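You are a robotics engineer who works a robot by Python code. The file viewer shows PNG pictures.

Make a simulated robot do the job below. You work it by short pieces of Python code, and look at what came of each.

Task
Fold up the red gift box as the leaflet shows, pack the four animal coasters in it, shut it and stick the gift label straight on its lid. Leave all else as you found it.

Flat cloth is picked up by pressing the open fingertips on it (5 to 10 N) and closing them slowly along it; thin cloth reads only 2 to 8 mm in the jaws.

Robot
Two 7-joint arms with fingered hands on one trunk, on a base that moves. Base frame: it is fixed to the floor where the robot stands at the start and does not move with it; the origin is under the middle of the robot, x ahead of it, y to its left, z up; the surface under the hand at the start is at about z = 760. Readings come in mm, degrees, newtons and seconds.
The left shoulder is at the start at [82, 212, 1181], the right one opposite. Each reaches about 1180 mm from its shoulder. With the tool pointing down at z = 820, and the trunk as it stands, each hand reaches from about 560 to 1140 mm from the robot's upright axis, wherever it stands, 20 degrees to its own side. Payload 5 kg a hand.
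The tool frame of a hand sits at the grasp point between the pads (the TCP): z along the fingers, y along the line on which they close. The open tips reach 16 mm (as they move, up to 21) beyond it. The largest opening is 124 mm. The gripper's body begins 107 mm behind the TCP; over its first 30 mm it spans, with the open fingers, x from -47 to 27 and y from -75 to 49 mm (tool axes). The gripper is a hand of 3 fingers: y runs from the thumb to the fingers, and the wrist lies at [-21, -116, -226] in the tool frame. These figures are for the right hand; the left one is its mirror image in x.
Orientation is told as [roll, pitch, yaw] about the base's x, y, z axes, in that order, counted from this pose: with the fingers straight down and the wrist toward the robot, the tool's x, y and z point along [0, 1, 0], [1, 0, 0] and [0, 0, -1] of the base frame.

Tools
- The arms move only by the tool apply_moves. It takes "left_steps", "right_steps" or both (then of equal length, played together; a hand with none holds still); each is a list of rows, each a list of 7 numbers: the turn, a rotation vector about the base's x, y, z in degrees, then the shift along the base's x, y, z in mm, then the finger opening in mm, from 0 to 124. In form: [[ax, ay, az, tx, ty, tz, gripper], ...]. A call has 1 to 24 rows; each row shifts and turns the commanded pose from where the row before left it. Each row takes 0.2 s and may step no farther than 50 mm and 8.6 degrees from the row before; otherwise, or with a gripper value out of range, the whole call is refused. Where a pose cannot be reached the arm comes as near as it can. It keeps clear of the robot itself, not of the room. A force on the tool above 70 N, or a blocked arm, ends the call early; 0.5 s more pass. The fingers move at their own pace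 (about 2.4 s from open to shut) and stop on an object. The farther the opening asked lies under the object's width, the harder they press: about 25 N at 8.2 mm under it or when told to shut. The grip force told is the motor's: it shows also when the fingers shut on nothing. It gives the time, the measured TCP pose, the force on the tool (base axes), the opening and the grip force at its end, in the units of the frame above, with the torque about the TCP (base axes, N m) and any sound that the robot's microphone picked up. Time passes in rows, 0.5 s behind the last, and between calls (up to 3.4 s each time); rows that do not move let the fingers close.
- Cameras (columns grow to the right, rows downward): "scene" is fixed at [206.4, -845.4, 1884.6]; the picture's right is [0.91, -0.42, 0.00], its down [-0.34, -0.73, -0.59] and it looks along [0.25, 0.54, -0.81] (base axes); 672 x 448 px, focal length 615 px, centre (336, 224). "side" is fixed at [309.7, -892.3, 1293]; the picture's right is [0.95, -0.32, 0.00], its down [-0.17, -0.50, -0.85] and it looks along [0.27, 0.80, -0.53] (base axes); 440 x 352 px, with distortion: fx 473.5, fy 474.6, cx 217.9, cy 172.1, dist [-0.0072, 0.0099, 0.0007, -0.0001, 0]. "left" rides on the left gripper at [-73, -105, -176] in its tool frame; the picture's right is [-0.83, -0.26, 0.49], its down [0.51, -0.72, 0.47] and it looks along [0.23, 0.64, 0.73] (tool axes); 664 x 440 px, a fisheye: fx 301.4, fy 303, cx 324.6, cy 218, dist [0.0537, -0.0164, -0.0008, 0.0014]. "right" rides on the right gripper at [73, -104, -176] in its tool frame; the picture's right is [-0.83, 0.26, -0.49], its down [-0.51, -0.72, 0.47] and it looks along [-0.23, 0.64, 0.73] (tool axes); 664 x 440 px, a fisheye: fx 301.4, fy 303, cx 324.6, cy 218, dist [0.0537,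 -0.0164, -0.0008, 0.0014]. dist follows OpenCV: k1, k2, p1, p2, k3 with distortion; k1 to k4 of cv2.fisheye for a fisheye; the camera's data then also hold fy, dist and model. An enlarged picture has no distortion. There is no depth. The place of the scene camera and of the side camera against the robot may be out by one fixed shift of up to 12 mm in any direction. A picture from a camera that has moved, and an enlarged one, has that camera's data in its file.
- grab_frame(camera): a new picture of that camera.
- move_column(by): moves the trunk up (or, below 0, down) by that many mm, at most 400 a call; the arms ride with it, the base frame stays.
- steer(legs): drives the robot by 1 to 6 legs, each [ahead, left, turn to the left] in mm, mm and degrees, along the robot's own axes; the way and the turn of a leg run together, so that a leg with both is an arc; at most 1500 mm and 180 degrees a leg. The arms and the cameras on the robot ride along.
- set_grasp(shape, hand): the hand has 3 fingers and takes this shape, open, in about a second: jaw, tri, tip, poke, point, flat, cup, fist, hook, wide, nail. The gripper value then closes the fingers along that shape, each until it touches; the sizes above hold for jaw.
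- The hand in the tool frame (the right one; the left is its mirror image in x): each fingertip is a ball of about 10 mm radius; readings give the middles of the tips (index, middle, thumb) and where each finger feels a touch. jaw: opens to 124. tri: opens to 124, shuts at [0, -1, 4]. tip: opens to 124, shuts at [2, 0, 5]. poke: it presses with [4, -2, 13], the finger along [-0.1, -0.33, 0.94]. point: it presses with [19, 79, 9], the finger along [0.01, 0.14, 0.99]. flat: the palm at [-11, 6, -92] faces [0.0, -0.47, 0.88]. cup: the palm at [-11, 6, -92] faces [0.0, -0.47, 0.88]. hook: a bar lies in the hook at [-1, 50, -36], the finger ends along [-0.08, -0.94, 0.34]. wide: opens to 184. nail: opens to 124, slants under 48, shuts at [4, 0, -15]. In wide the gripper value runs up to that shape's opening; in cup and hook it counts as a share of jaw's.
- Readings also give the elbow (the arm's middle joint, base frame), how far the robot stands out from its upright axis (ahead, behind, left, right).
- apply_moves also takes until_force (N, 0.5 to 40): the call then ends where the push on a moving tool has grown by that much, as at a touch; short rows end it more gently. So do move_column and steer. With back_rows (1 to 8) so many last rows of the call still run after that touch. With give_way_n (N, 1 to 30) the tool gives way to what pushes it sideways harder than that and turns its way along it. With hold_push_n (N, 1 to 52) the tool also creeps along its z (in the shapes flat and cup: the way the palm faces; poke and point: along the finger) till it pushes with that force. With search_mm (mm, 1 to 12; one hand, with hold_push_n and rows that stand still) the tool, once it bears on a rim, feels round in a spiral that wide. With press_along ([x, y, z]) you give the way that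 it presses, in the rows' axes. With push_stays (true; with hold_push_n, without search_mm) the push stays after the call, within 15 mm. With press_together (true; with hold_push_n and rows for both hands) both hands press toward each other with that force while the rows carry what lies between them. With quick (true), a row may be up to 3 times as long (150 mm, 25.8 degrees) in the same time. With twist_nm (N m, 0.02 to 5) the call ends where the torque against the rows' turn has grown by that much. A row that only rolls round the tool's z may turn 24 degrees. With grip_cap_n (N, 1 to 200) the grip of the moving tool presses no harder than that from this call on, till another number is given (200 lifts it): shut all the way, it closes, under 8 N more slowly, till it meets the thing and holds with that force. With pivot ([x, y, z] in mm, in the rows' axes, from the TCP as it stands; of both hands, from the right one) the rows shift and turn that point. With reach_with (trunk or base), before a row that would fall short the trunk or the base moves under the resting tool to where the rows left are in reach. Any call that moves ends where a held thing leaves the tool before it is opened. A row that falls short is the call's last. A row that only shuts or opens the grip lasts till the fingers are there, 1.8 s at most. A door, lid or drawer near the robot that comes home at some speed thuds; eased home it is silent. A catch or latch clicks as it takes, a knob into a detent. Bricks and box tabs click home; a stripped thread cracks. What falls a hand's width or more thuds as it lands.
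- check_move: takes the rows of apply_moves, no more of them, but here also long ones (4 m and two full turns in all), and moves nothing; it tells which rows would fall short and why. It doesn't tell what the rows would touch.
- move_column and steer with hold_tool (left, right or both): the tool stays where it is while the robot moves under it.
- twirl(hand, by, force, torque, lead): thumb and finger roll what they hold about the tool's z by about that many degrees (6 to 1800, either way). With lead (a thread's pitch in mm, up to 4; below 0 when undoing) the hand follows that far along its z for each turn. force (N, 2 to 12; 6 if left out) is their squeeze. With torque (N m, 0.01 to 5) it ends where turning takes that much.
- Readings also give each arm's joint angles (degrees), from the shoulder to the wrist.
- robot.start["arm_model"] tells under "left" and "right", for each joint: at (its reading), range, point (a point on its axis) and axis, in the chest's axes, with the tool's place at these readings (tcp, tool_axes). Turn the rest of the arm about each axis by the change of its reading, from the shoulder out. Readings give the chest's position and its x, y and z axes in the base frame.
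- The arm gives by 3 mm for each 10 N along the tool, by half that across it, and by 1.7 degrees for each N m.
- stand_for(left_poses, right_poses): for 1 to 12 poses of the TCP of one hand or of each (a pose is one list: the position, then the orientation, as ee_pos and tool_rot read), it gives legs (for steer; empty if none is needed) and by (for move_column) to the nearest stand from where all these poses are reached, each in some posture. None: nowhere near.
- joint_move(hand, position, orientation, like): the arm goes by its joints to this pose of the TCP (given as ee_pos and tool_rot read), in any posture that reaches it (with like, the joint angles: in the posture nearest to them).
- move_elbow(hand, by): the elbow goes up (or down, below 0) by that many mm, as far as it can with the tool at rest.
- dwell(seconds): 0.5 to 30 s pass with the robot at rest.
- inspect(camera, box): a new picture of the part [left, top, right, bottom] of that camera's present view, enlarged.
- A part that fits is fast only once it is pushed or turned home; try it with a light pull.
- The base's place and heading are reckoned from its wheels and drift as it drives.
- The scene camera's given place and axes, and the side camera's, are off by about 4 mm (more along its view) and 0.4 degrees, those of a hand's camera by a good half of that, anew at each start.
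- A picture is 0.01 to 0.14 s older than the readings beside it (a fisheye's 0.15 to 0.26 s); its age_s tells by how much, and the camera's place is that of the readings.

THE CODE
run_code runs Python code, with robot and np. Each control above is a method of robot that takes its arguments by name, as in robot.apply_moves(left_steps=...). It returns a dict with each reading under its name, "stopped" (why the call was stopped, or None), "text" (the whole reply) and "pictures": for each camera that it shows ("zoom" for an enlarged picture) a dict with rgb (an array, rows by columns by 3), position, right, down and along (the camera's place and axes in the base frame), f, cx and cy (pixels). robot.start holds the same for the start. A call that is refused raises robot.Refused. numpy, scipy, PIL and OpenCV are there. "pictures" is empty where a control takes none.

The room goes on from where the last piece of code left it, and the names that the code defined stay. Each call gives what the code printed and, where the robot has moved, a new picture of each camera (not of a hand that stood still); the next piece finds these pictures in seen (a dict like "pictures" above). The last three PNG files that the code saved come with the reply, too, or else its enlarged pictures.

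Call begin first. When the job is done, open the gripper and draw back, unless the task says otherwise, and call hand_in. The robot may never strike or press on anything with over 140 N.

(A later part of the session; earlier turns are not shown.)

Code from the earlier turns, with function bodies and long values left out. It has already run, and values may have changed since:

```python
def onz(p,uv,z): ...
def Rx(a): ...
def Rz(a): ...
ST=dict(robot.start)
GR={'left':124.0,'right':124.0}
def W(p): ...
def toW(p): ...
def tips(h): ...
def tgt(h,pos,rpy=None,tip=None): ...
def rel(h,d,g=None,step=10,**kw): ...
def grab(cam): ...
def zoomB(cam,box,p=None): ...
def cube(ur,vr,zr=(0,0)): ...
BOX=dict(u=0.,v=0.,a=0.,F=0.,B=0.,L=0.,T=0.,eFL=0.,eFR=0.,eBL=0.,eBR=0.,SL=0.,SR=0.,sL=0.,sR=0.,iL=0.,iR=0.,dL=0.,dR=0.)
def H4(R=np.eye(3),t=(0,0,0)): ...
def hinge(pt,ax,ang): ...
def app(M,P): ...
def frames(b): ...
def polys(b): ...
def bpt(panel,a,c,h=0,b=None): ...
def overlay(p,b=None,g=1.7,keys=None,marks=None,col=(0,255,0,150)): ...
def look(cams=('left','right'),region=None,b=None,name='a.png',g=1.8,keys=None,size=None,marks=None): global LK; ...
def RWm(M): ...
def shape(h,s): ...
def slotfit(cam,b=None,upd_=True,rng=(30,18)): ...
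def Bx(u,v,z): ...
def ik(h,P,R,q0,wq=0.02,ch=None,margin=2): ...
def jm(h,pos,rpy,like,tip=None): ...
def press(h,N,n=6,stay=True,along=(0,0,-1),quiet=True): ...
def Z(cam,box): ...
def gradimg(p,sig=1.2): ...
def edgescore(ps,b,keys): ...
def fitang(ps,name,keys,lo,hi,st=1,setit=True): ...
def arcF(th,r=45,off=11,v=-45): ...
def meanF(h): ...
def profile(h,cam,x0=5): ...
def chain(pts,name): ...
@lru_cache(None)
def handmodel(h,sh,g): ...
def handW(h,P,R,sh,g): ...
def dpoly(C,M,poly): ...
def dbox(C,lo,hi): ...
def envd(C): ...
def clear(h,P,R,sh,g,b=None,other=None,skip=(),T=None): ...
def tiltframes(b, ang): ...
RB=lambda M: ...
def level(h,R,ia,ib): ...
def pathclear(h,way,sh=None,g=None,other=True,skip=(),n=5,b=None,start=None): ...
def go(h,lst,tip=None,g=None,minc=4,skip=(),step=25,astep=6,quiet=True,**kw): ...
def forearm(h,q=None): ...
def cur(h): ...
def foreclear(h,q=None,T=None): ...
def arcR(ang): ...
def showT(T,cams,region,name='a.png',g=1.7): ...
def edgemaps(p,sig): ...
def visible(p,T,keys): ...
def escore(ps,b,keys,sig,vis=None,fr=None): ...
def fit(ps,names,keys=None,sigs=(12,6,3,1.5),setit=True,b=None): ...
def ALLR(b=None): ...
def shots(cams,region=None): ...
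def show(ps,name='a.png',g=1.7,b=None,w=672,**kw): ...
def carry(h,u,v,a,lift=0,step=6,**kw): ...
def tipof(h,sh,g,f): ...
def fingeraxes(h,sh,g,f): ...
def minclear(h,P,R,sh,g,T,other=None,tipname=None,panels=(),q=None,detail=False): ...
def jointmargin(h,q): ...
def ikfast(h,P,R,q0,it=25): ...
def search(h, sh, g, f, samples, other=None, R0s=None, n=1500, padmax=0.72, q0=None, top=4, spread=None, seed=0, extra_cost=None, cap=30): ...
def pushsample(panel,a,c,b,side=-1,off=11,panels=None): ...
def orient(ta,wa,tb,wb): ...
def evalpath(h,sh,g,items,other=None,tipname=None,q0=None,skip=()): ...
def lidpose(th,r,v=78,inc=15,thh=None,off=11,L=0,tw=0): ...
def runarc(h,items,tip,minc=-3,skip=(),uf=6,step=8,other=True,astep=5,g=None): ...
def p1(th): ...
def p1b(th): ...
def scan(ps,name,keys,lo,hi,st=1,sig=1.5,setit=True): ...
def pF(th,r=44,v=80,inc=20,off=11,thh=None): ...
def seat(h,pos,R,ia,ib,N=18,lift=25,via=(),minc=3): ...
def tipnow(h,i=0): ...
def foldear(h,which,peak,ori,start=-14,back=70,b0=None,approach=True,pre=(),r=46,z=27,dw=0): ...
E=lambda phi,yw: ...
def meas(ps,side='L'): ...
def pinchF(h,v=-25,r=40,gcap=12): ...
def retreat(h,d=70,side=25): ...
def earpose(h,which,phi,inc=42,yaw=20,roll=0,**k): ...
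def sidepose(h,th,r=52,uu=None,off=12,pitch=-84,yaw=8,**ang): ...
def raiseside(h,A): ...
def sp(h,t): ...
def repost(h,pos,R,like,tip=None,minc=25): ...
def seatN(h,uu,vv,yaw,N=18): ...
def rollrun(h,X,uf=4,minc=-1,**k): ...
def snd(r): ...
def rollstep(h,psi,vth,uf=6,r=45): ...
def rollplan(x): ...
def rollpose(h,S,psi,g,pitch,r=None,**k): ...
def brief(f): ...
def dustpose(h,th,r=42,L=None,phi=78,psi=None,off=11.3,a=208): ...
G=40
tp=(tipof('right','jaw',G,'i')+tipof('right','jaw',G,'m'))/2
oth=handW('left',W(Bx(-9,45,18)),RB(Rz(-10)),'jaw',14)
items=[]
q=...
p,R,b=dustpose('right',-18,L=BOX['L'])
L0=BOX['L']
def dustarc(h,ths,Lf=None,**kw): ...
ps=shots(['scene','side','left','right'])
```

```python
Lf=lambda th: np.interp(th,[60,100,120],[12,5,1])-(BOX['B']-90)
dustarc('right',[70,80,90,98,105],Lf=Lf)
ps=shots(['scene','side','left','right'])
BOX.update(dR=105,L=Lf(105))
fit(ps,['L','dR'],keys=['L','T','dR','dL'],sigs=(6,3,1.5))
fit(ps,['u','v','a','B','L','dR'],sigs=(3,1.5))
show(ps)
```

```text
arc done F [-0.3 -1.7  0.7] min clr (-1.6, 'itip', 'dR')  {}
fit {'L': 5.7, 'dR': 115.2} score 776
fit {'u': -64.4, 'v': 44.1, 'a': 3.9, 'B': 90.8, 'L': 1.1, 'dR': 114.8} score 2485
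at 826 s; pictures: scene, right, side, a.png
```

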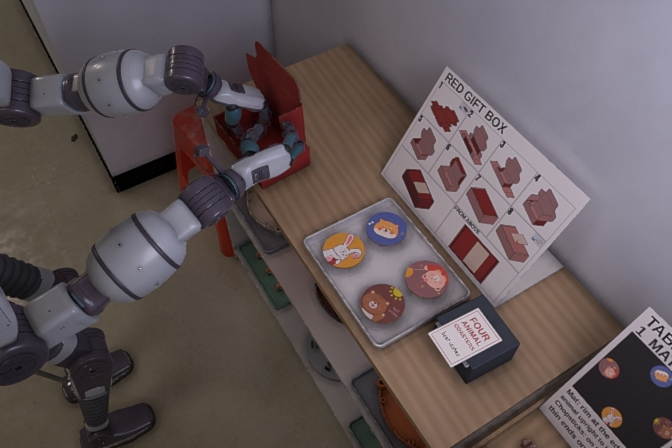

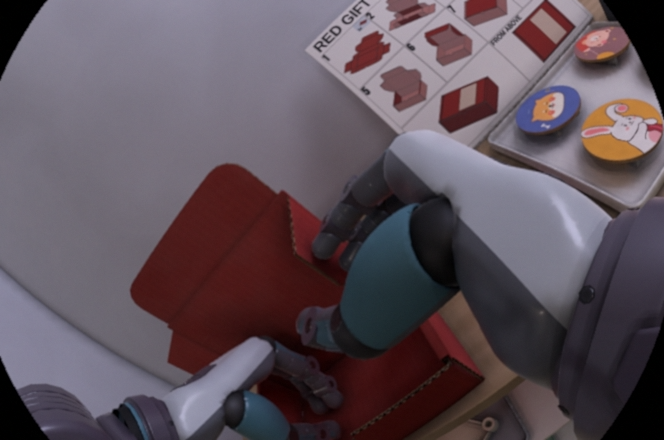

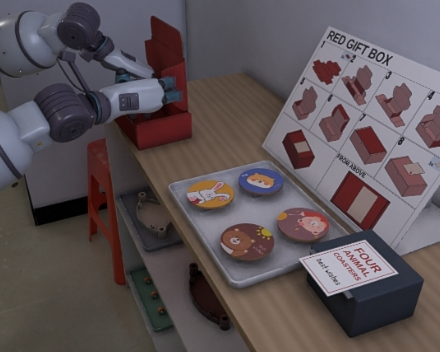

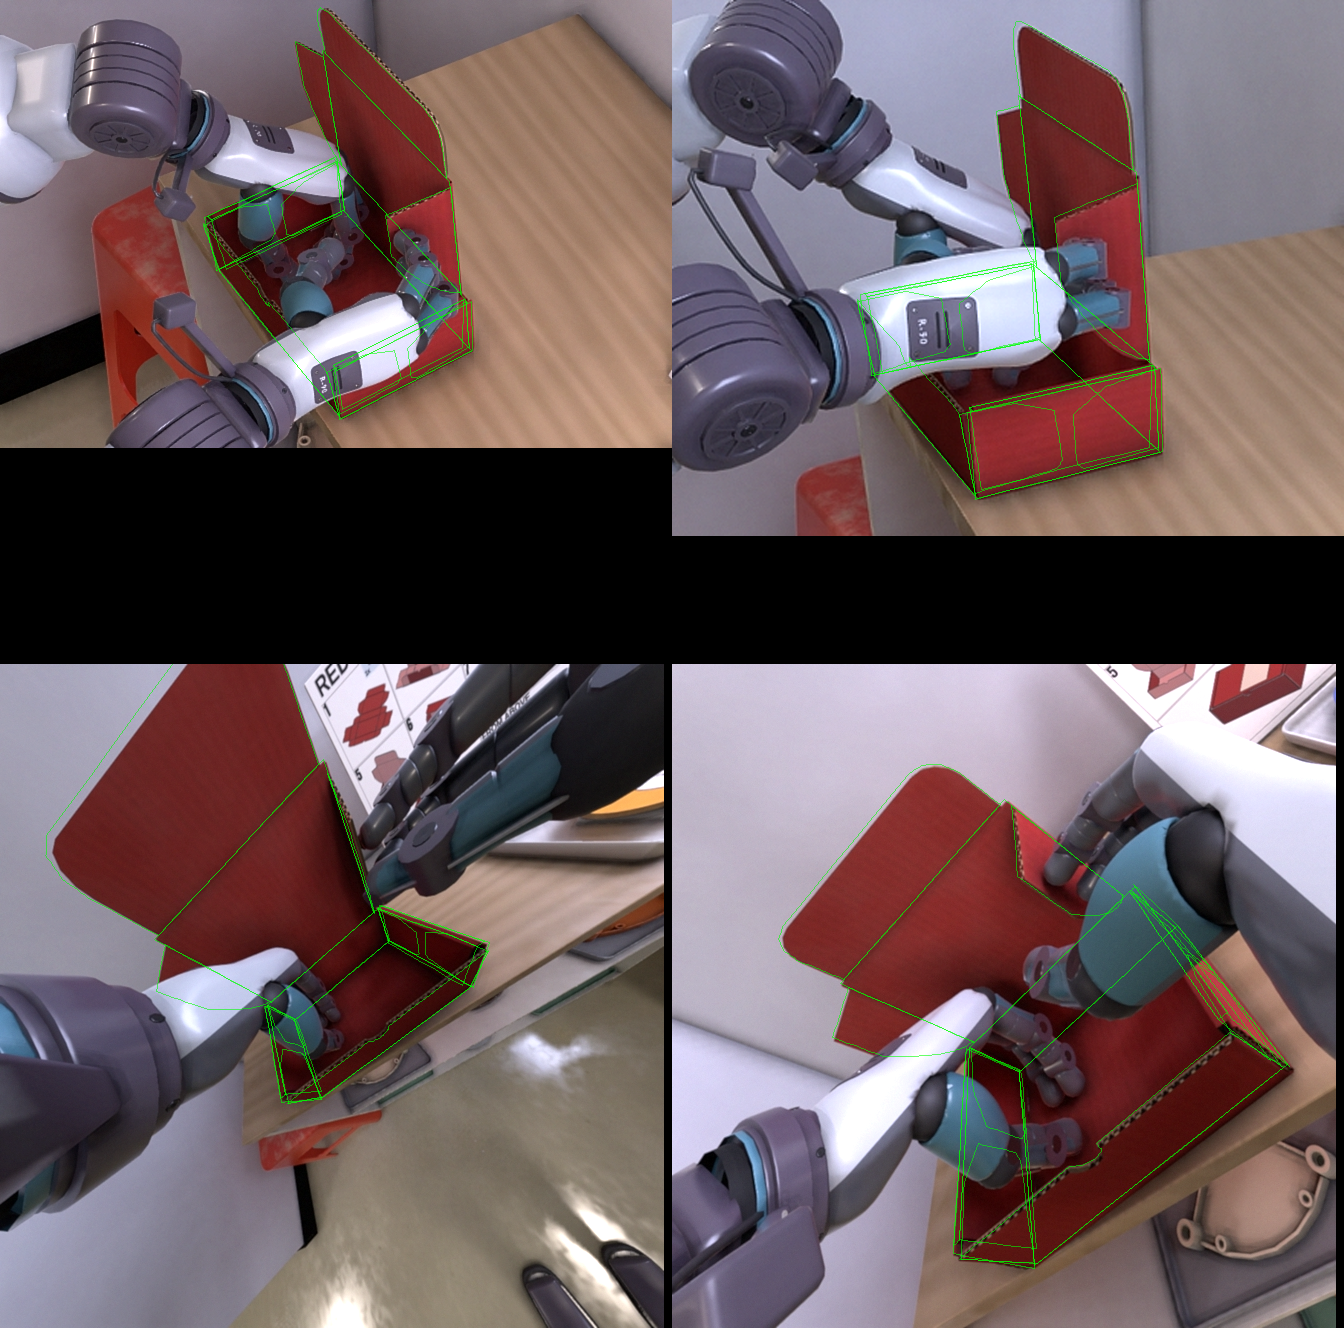

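```python
Lf=lambda th: 4-(BOX['B']-90)
dustarc('right',[109],Lf=Lf)
ps=shots(['scene','side','right'])
fit(ps,['L','dR'],keys=['L','T','dR','dL'],sigs=(3,1.5))
rel('right',[0,-45,0],step=8,quiet=True)
ps=shots(['scene','side','left','right'])
BOX.update(dR=88)
fit(ps,['L','dR'],keys=['L','T','dR','dL'],sigs=(6,3,1.5))
fit(ps,['u','v','a','B','L','dR'],sigs=(3,1.5))
show(ps)
```

```text
arc done F [-0.3 -0.9 -0.2] min clr (-1.7, 'itip', 'dR')  {}
fit {'L': -0.3, 'dR': 114.5} score 603
fit {'L': -0.9, 'dR': 78.3} score 748
fit {'u': -64.2, 'v': 41.3, 'a': 3.7, 'B': 91.0, 'L': -0.8, 'dR': 81.0} score 2223
at 829 s; pictures: scene, right, side, a.png
```

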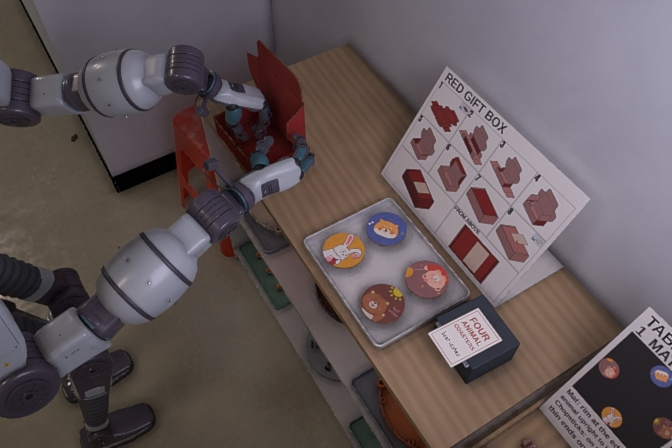

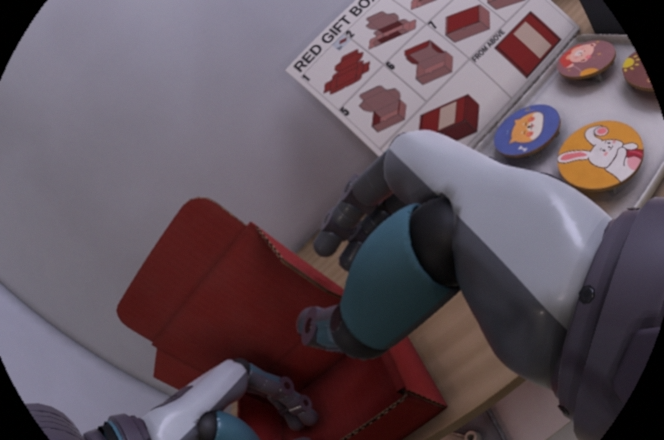

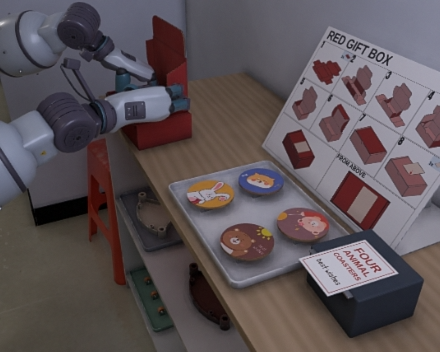

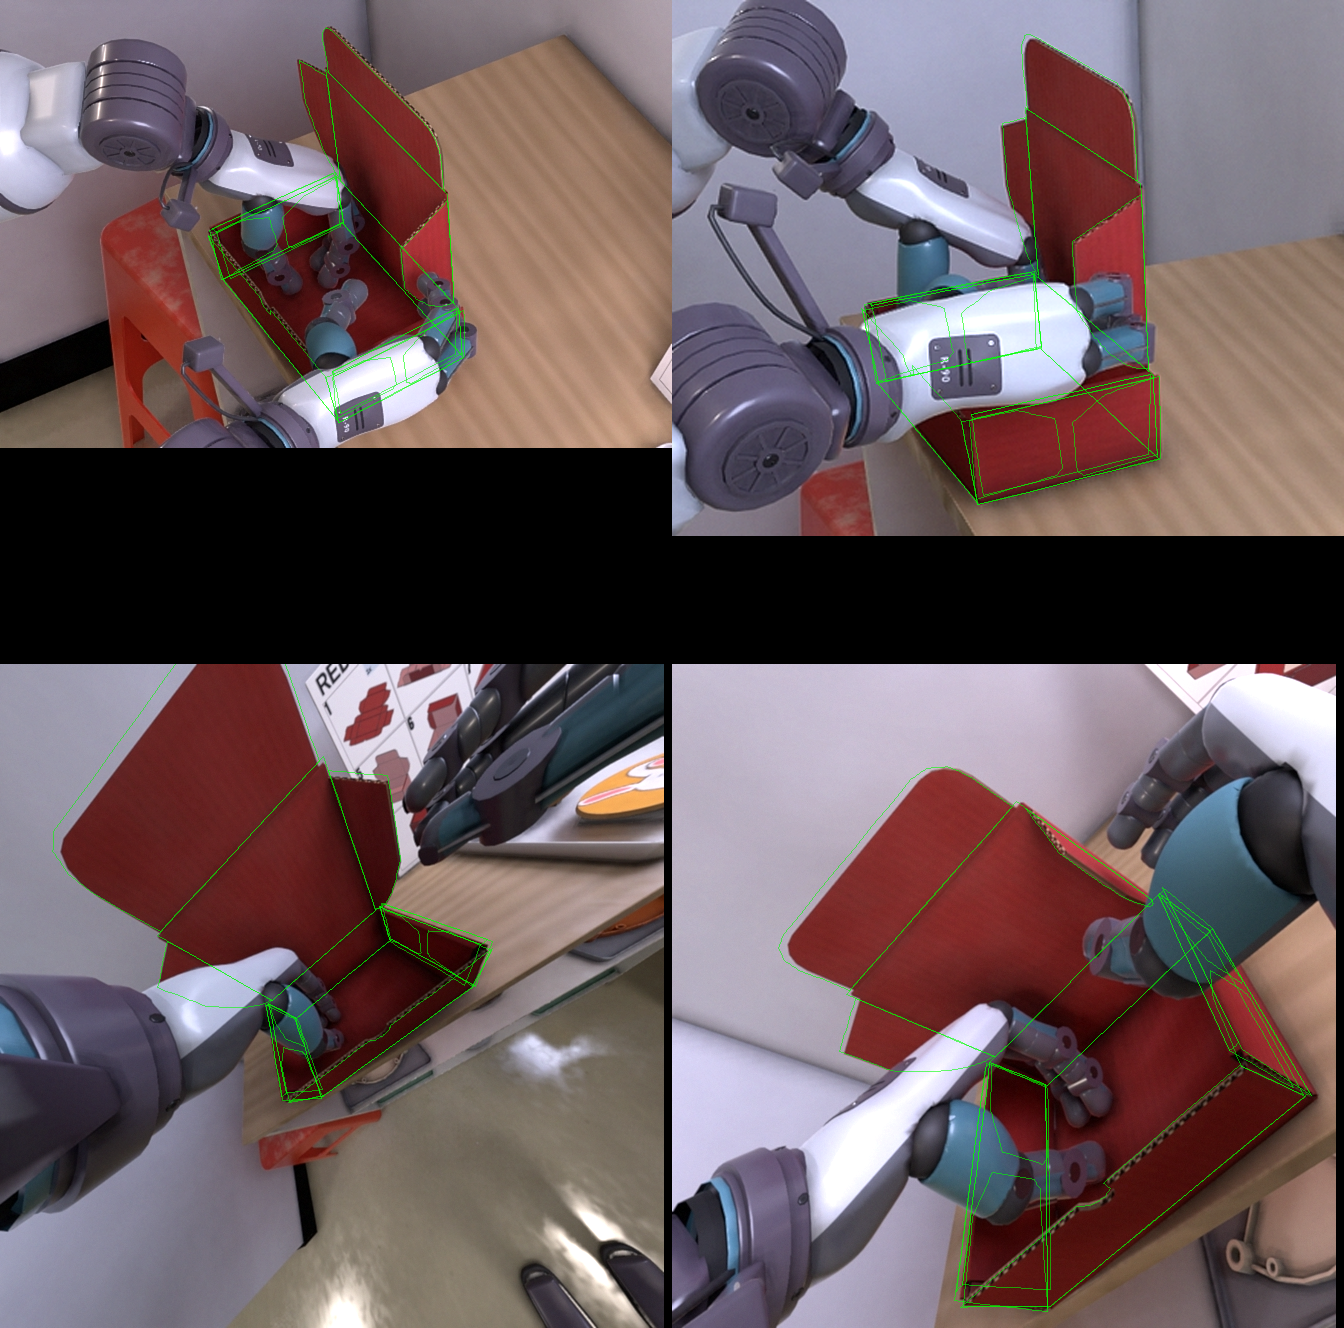

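```python
Lf=lambda th: 2-(BOX['B']-90)
dustarc('right',[75,90,100,108,115,121],Lf=Lf,r=39)
ps=shots(['scene','side','right'])
BOX.update(dR=122)
fit(ps,['u','v','L','dR'],sigs=(4,2,1.5))
rel('right',[0,-55,0],step=8,quiet=True)
ps=shots(['scene','side','left','right'])
BOX.update(dR=86)
fit(ps,['L','dR'],keys=['L','T','dR','dL'],sigs=(6,3,1.5))
fit(ps,['u','v','a','B','L','dR'],sigs=(3,1.5))
show(ps)
```

```text
arc done F [-0.7 -2.1  0.3] min clr (-1.7, 'itip', 'dR')  {}
fit {'u': -64.1, 'v': 43.8, 'L': -0.7, 'dR': 117.4} score 1590
fit {'L': -1.2, 'dR': 87.6} score 794
fit {'u': -64.4, 'v': 44.1, 'a': 3.6, 'B': 90.7, 'L': -1.0, 'dR': 87.3} score 2290
at 834 s; pictures: scene, right, side, a.png
```

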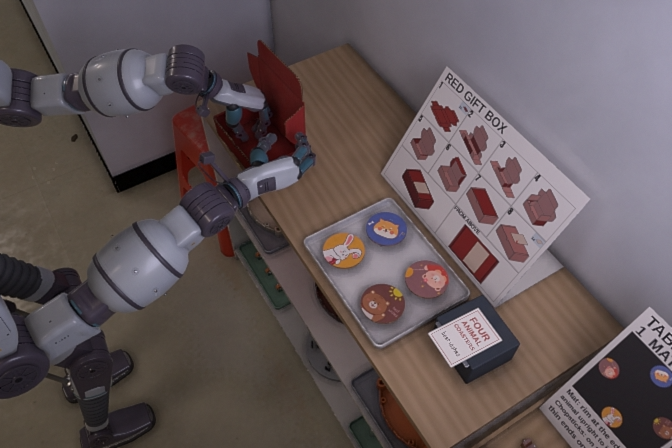

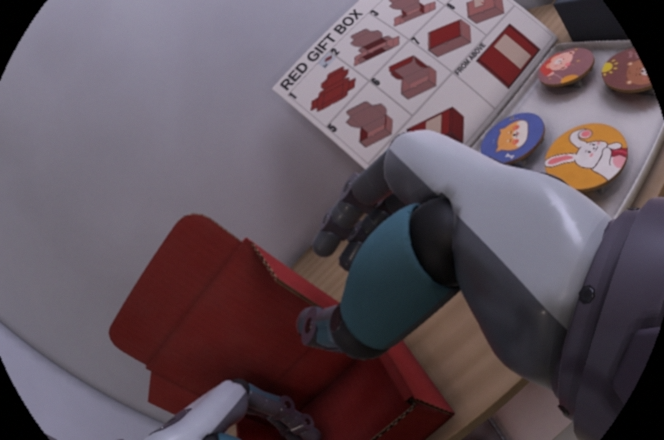

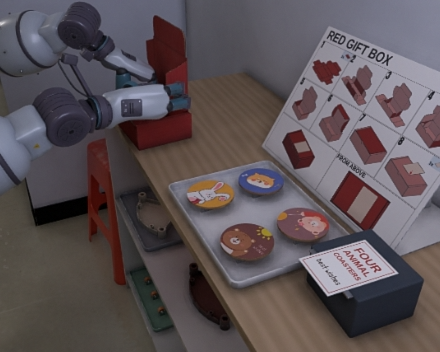

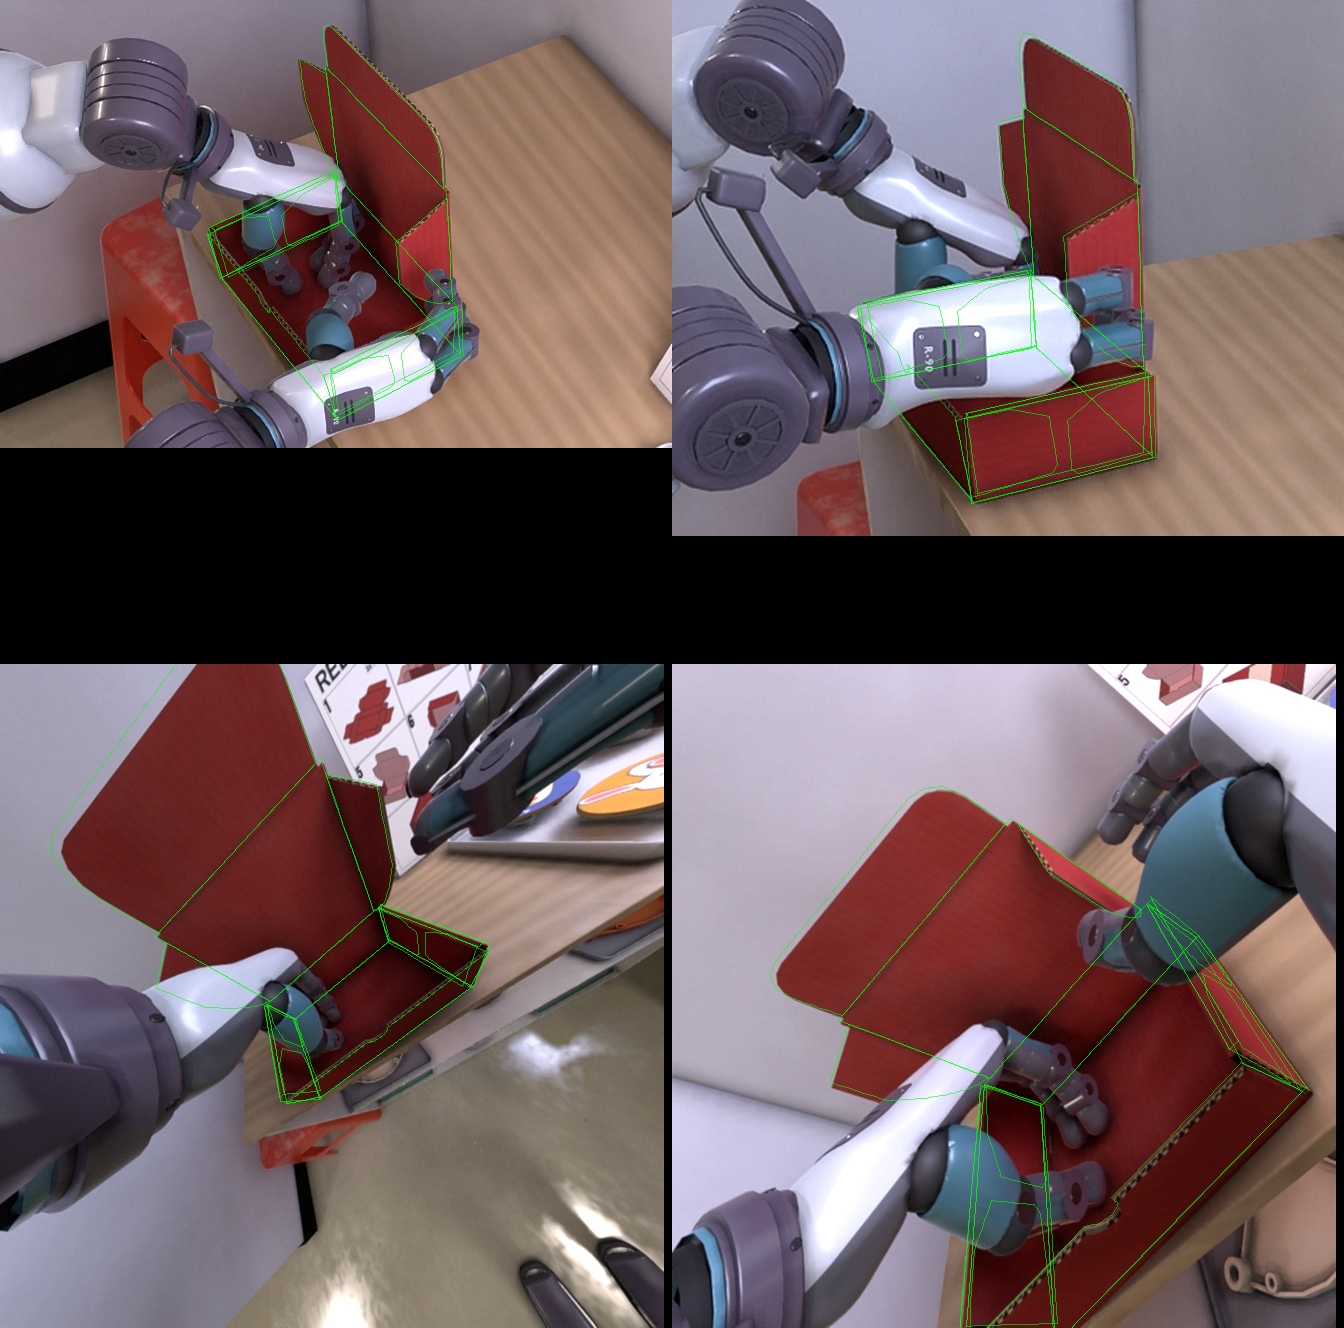

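```python
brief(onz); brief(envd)
p=grab('scene')
for px in [(118,190),(178,169),(113,178),(275,70),(347,45),(185,113),(173,125)]:
    print(px,np.round(onz(p,px,-760)),np.round(onz(p,px,0)))
pr=grab('right'); pl=grab('left')
show([p,pr],b=False,g=1.3)
```

```text
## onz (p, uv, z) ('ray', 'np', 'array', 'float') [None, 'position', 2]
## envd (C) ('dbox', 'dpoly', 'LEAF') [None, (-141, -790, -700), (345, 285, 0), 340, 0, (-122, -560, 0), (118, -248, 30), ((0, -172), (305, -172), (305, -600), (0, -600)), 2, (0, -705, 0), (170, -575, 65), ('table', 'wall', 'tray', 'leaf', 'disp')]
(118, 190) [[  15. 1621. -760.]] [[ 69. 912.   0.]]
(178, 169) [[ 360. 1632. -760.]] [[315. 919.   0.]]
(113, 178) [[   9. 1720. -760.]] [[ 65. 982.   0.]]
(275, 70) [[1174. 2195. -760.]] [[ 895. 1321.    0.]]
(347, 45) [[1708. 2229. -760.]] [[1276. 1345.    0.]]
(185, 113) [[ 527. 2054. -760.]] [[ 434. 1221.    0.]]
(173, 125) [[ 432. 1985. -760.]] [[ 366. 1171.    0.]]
at 834 s; pictures: a.png
```

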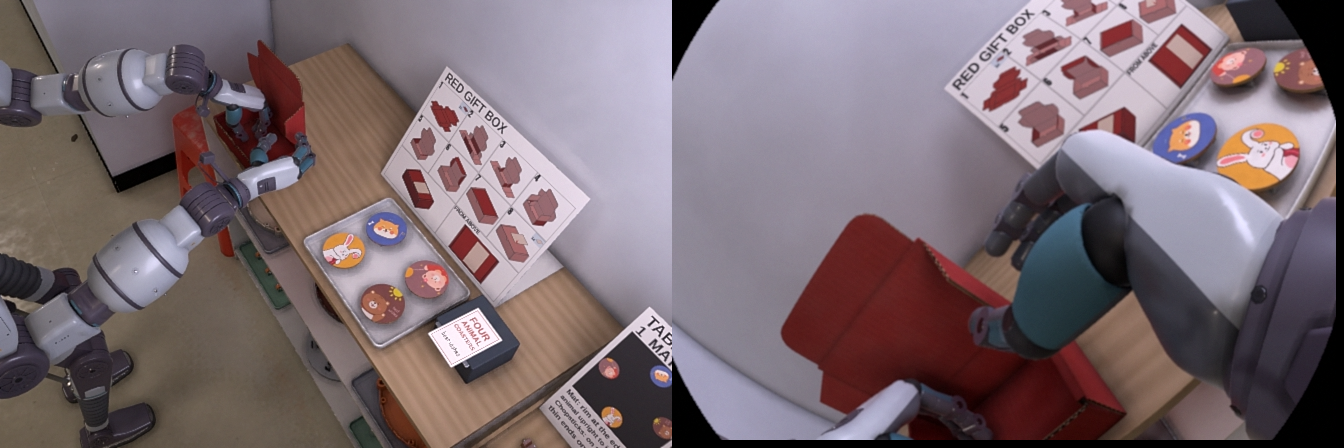

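```python
rel('left',[0,0,10],step=5,quiet=True)
rel('left',[-8,0,75],step=15,quiet=True)
tpl=(tipof('left','jaw',G,'i')+tipof('left','jaw',G,'m'))/2
p,R,b=dustpose('left',-18,L=BOX['L'])
go('left',[(Bx(-60,130,150),RB(Rz(-10)@Rx(-25))),(p+np.array([-50,90,25]),R),(p+np.array([-10,90,15]),R)],tip=tpl,g=G,minc=8)
print(ST['left_joint angles'],foreclear('left'))
go('right',[(Bx(-60,-140,160),RB(Rz(-10)@Rx(45))),(Bx(-45,-70,130),RB(Rz(10)))],g=14,minc=8)
print(ST['right_joint angles'],foreclear('right'))
ps=shots(['scene','side','left','right'])
fit(ps,['u','v','a','B','L','dR'],sigs=(3,1.5))
print(clear('right',W(Bx(-8,-38,18)),RB(Rz(10)),'jaw',14)[:12])
show(ps)
```

```text
[23.7, 21.0, 14.4, 93.3, 91.7, -63.6, 12.5] [(208, 'table'), (286, 'SL'), (287, 'sL')]
Traceback (most recent call last):
  File "code110", line 7, in <module>
    go('right',[(Bx(-60,-140,160),RB(Rz(-10)@Rx(45))),(Bx(-45,-70,130),RB(Rz(10)))],g=14,minc=8)
    ~~^^^^^^^^^^^^^^^^^^^^^^^^^^^^^^^^^^^^^^^^^^^^^^^^^^^^^^^^^^^^^^^^^^^^^^^^^^^^^^^^^^^^^^^^^^
  File "code42", line 18, in go
    if c[0][0]<minc: raise RuntimeError('clearance '+str(c))
                     ^^^^^^^^^^^^^^^^^^^^^^^^^^^^^^^^^^^^^^^
RuntimeError: clearance [(-5.4, 'middle', 'dR'), (13.5, 'index', 'dR'), (23.4, 'ttip', 'dR'), (24.3, 'itip', 'dR'), (29.3, 'mtip', 'dR')]
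at 841 s; pictures: scene, left, side
```

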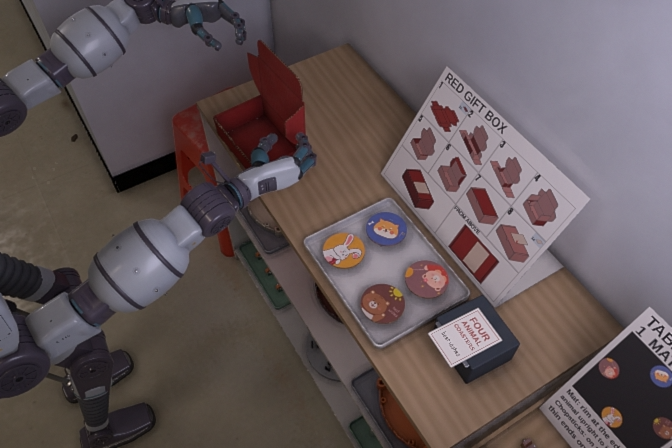

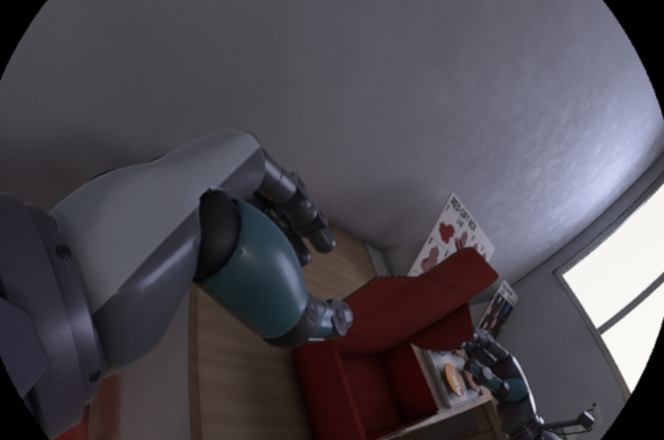

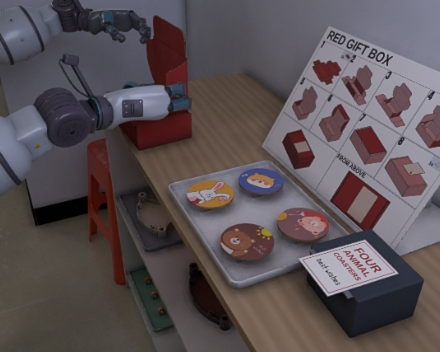

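```python
go('right',[(Bx(-70,-140,160),RB(Rz(-10)@Rx(45))),(Bx(-75,-90,140),RB(Rz(5)@Rx(10))),(Bx(-60,-40,120),RB(Rz(10)))],g=14,minc=8)
print(ST['right_joint angles'],foreclear('right'))
ps=shots(['scene','side','left','right'])
fit(ps,['u','v','a','B','L','dR'],sigs=(3,1.5))
print(clear('right',W(Bx(-8,-38,18)),RB(Rz(10)),'jaw',14)[:12])
show(ps)
```

```text
[47.5, 26.5, -49.9, 121.5, 15.9, -88.8, 43.2] [(213, 'dR'), (215, 'F'), (215, 'SR')]
fit {'u': -62.3, 'v': 44.5, 'a': 3.9, 'B': 91.5, 'L': -2.0, 'dR': 87.7} score 3017
[(1.2, 'mtip', 'base'), (1.5, 'itip', 'base'), (1.6, 'ttip', 'base'), (3.0, 'mtip', 'table'), (3.3, 'itip', 'table'), (3.4, 'ttip', 'table'), (5.7, 'middle', 'B'), (6.4, 'middle', 'L'), (10.2, 'thumb', 'F'), (13.0, 'index', 'base'), (14.4, 'middle', 'base'), (14.8, 'index', 'table')]
at 845 s; pictures: scene, right, side, a.png
```

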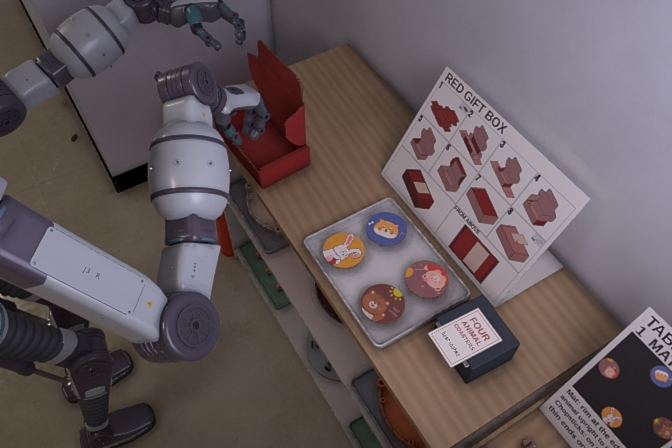

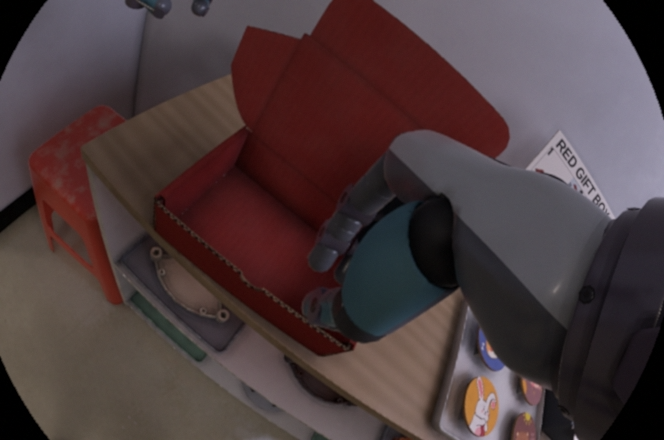

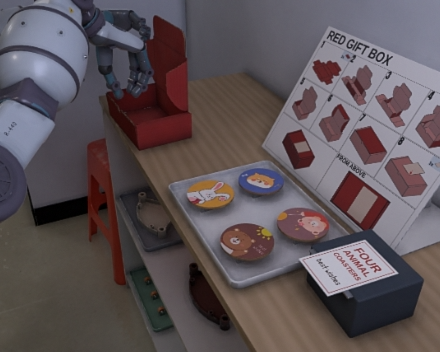

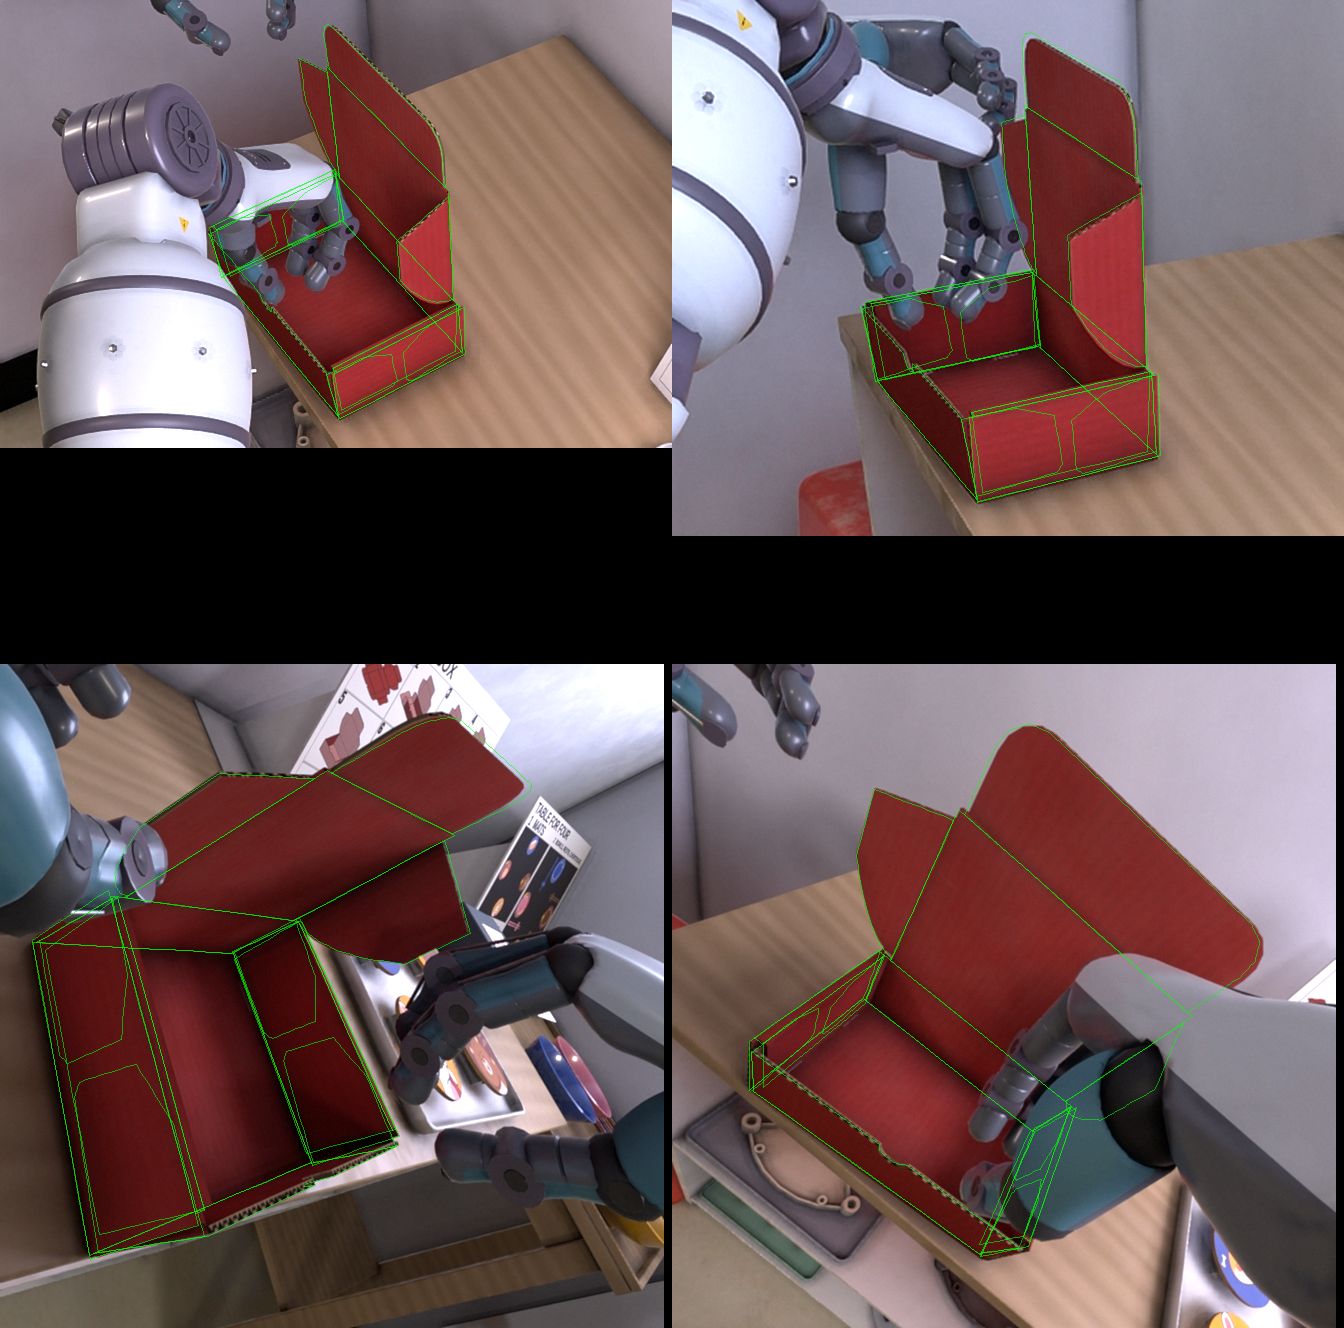

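```python
seatN('right',-8,-42,10)
p,R,b=dustpose('left',-18,L=BOX['L'])
go('left',[(p+np.array([0,40,0]),R),(p,R)],tip=tpl,g=G,minc=4,step=12)
ps=shots(['scene','side','left','right'])
fit(ps,['u','v','a','L'],sigs=(3,1.5))
Lf=lambda th: np.interp(th,[0,20,60,100,120],[0,10,12,5,2])-(BOX['B']-90)
dustarc('left',[0,10,20,30,45,60],Lf=Lf)
ps=shots(['scene','side','left','right'])
BOX.update(dL=58,L=Lf(60))
fit(ps,['L','dL'],keys=['L','T','dR','dL'],sigs=(6,3,1.5))
fit(ps,['u','v','a','B','L','dL'],sigs=(3,1.5))
show(ps)
```

```text
right W [-65.7   2.   19. ] rpy [ 0.4  0.1 14.1] F [-2.4 -2.2 16.3] w 14.7 ff 0.0 jaw 
   tips [[-52.4, 13.7, 14.5], [-45.9, -9.2, 13.8], [-83.2, -2.7, 15.9]] elb [-453. -385.  172.] q [ 46  25 -51 106  14 -74  40]
fit {'u': -62.1, 'v': 45.6, 'a': 3.9, 'L': -1.6} score 2575
arc done F [ 2.1  1.5 -0.2] min clr (-0.8, 'mtip', 'dL')  {}
fit {'L': 10.6, 'dL': 58.0} score 941
fit {'u': -64.1, 'v': 45.4, 'a': 4.2, 'B': 91.0, 'L': 10.6, 'dL': 56.5} score 2772
at 861 s; pictures: scene, right, left, side, a.png
```

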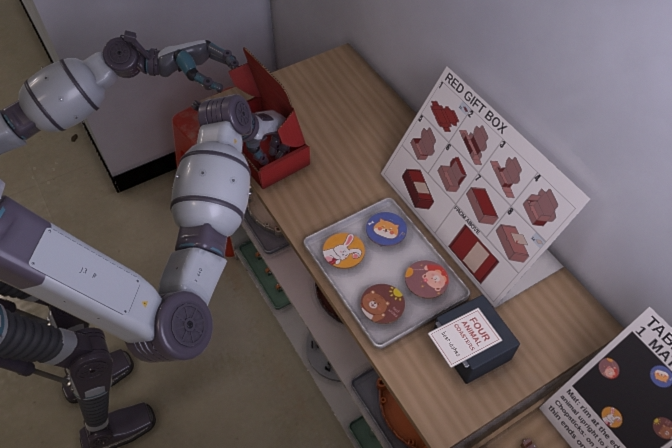

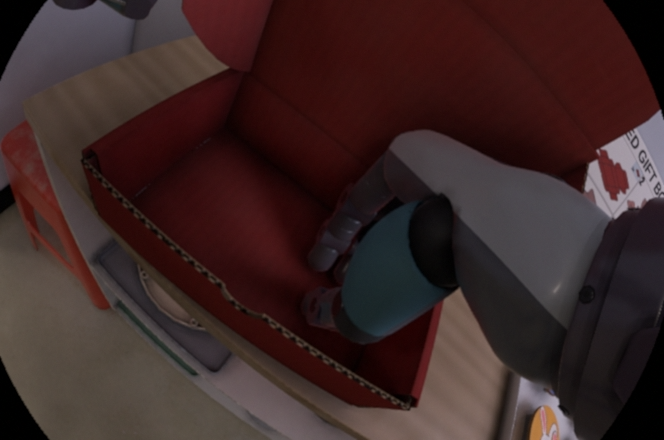

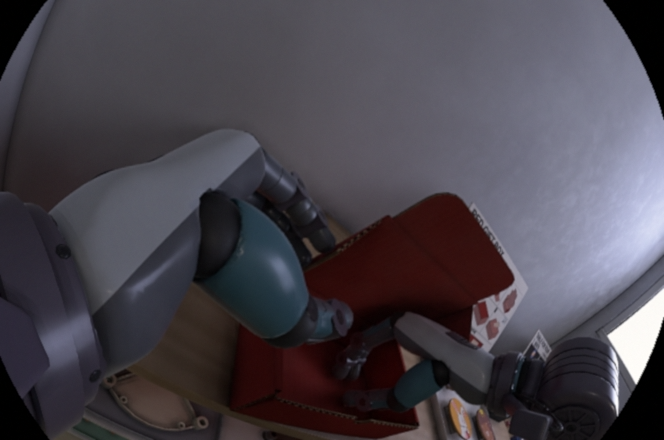

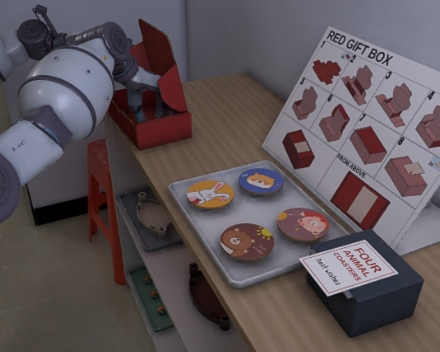

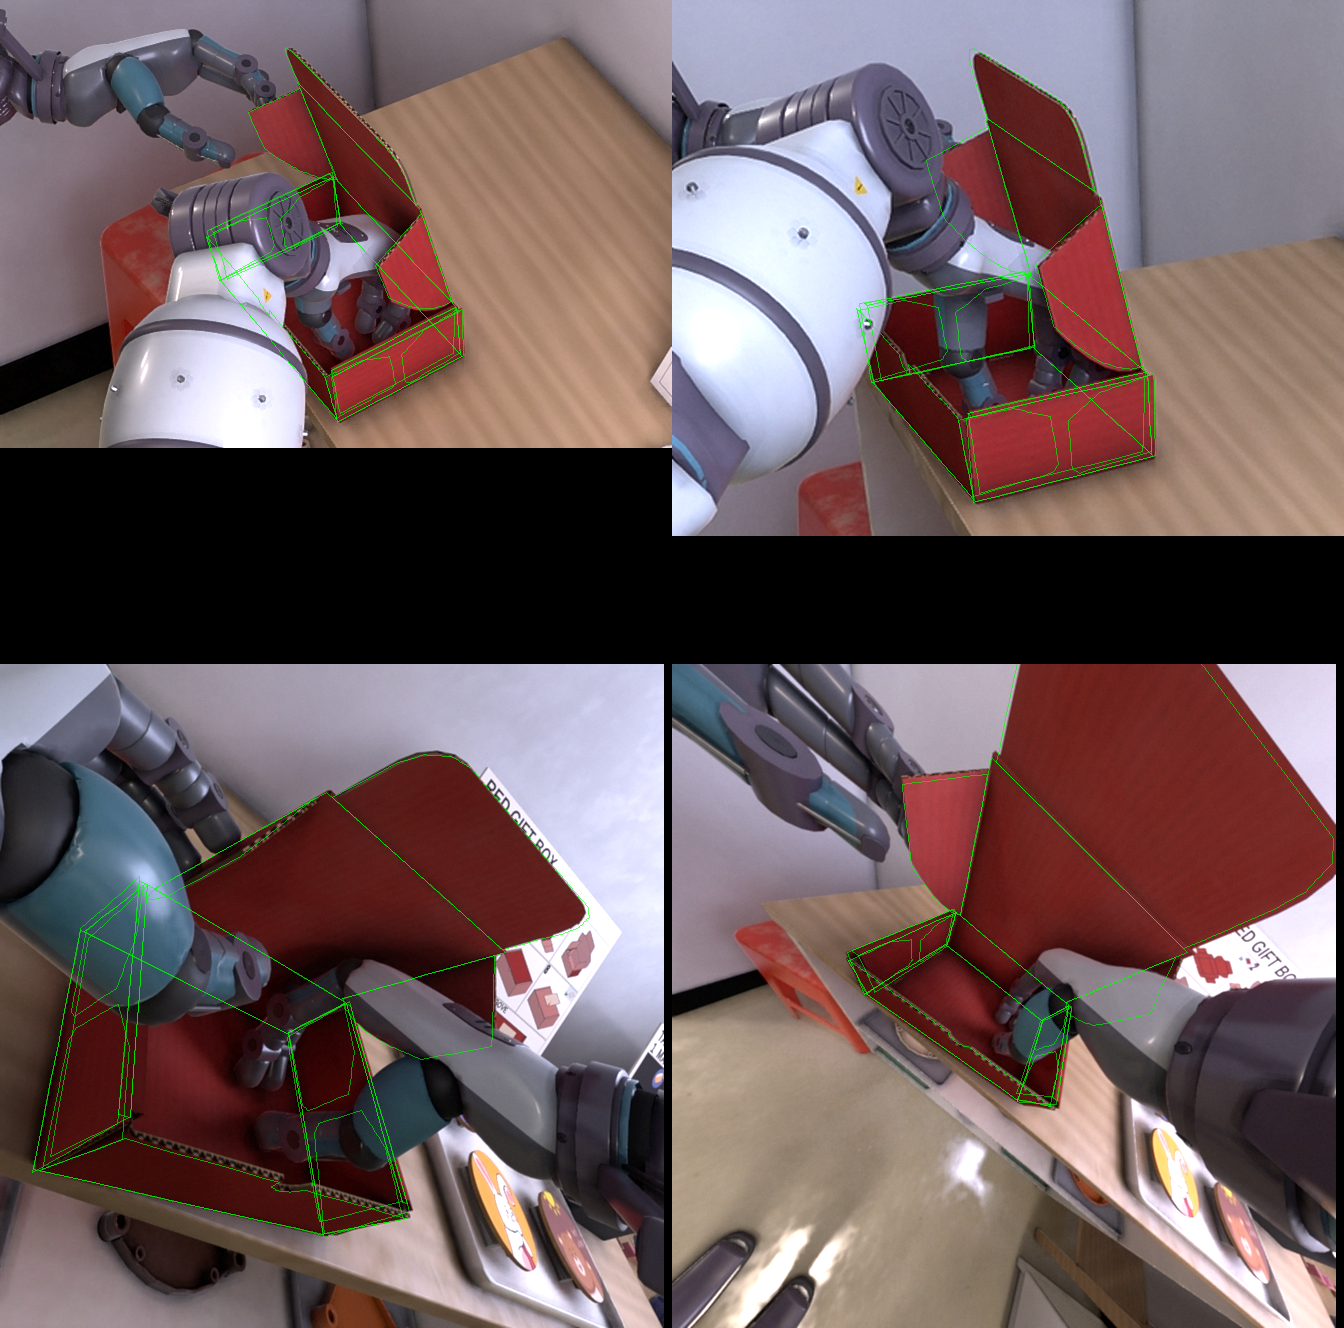

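```python
dustarc('left',[70,80,90,98,105,112],Lf=Lf,r=40)
ps=shots(['scene','side','left','right'])
BOX.update(dL=116,L=Lf(112))
fit(ps,['L','dL'],keys=['L','T','dR','dL'],sigs=(6,3,1.5))
fit(ps,['u','v','a','B','L','dL'],sigs=(3,1.5))
show(ps)
```

```text
arc done F [-0.2  2.1  0.6] min clr (-1.7, 'itip', 'dL')  {}
fit {'L': -0.5, 'dL': 119.6} score 836
fit {'u': -64.6, 'v': 45.4, 'a': 4.1, 'B': 89.8, 'L': 1.2, 'dL': 119.6} score 2614
at 868 s; pictures: scene, left, side, a.png
```

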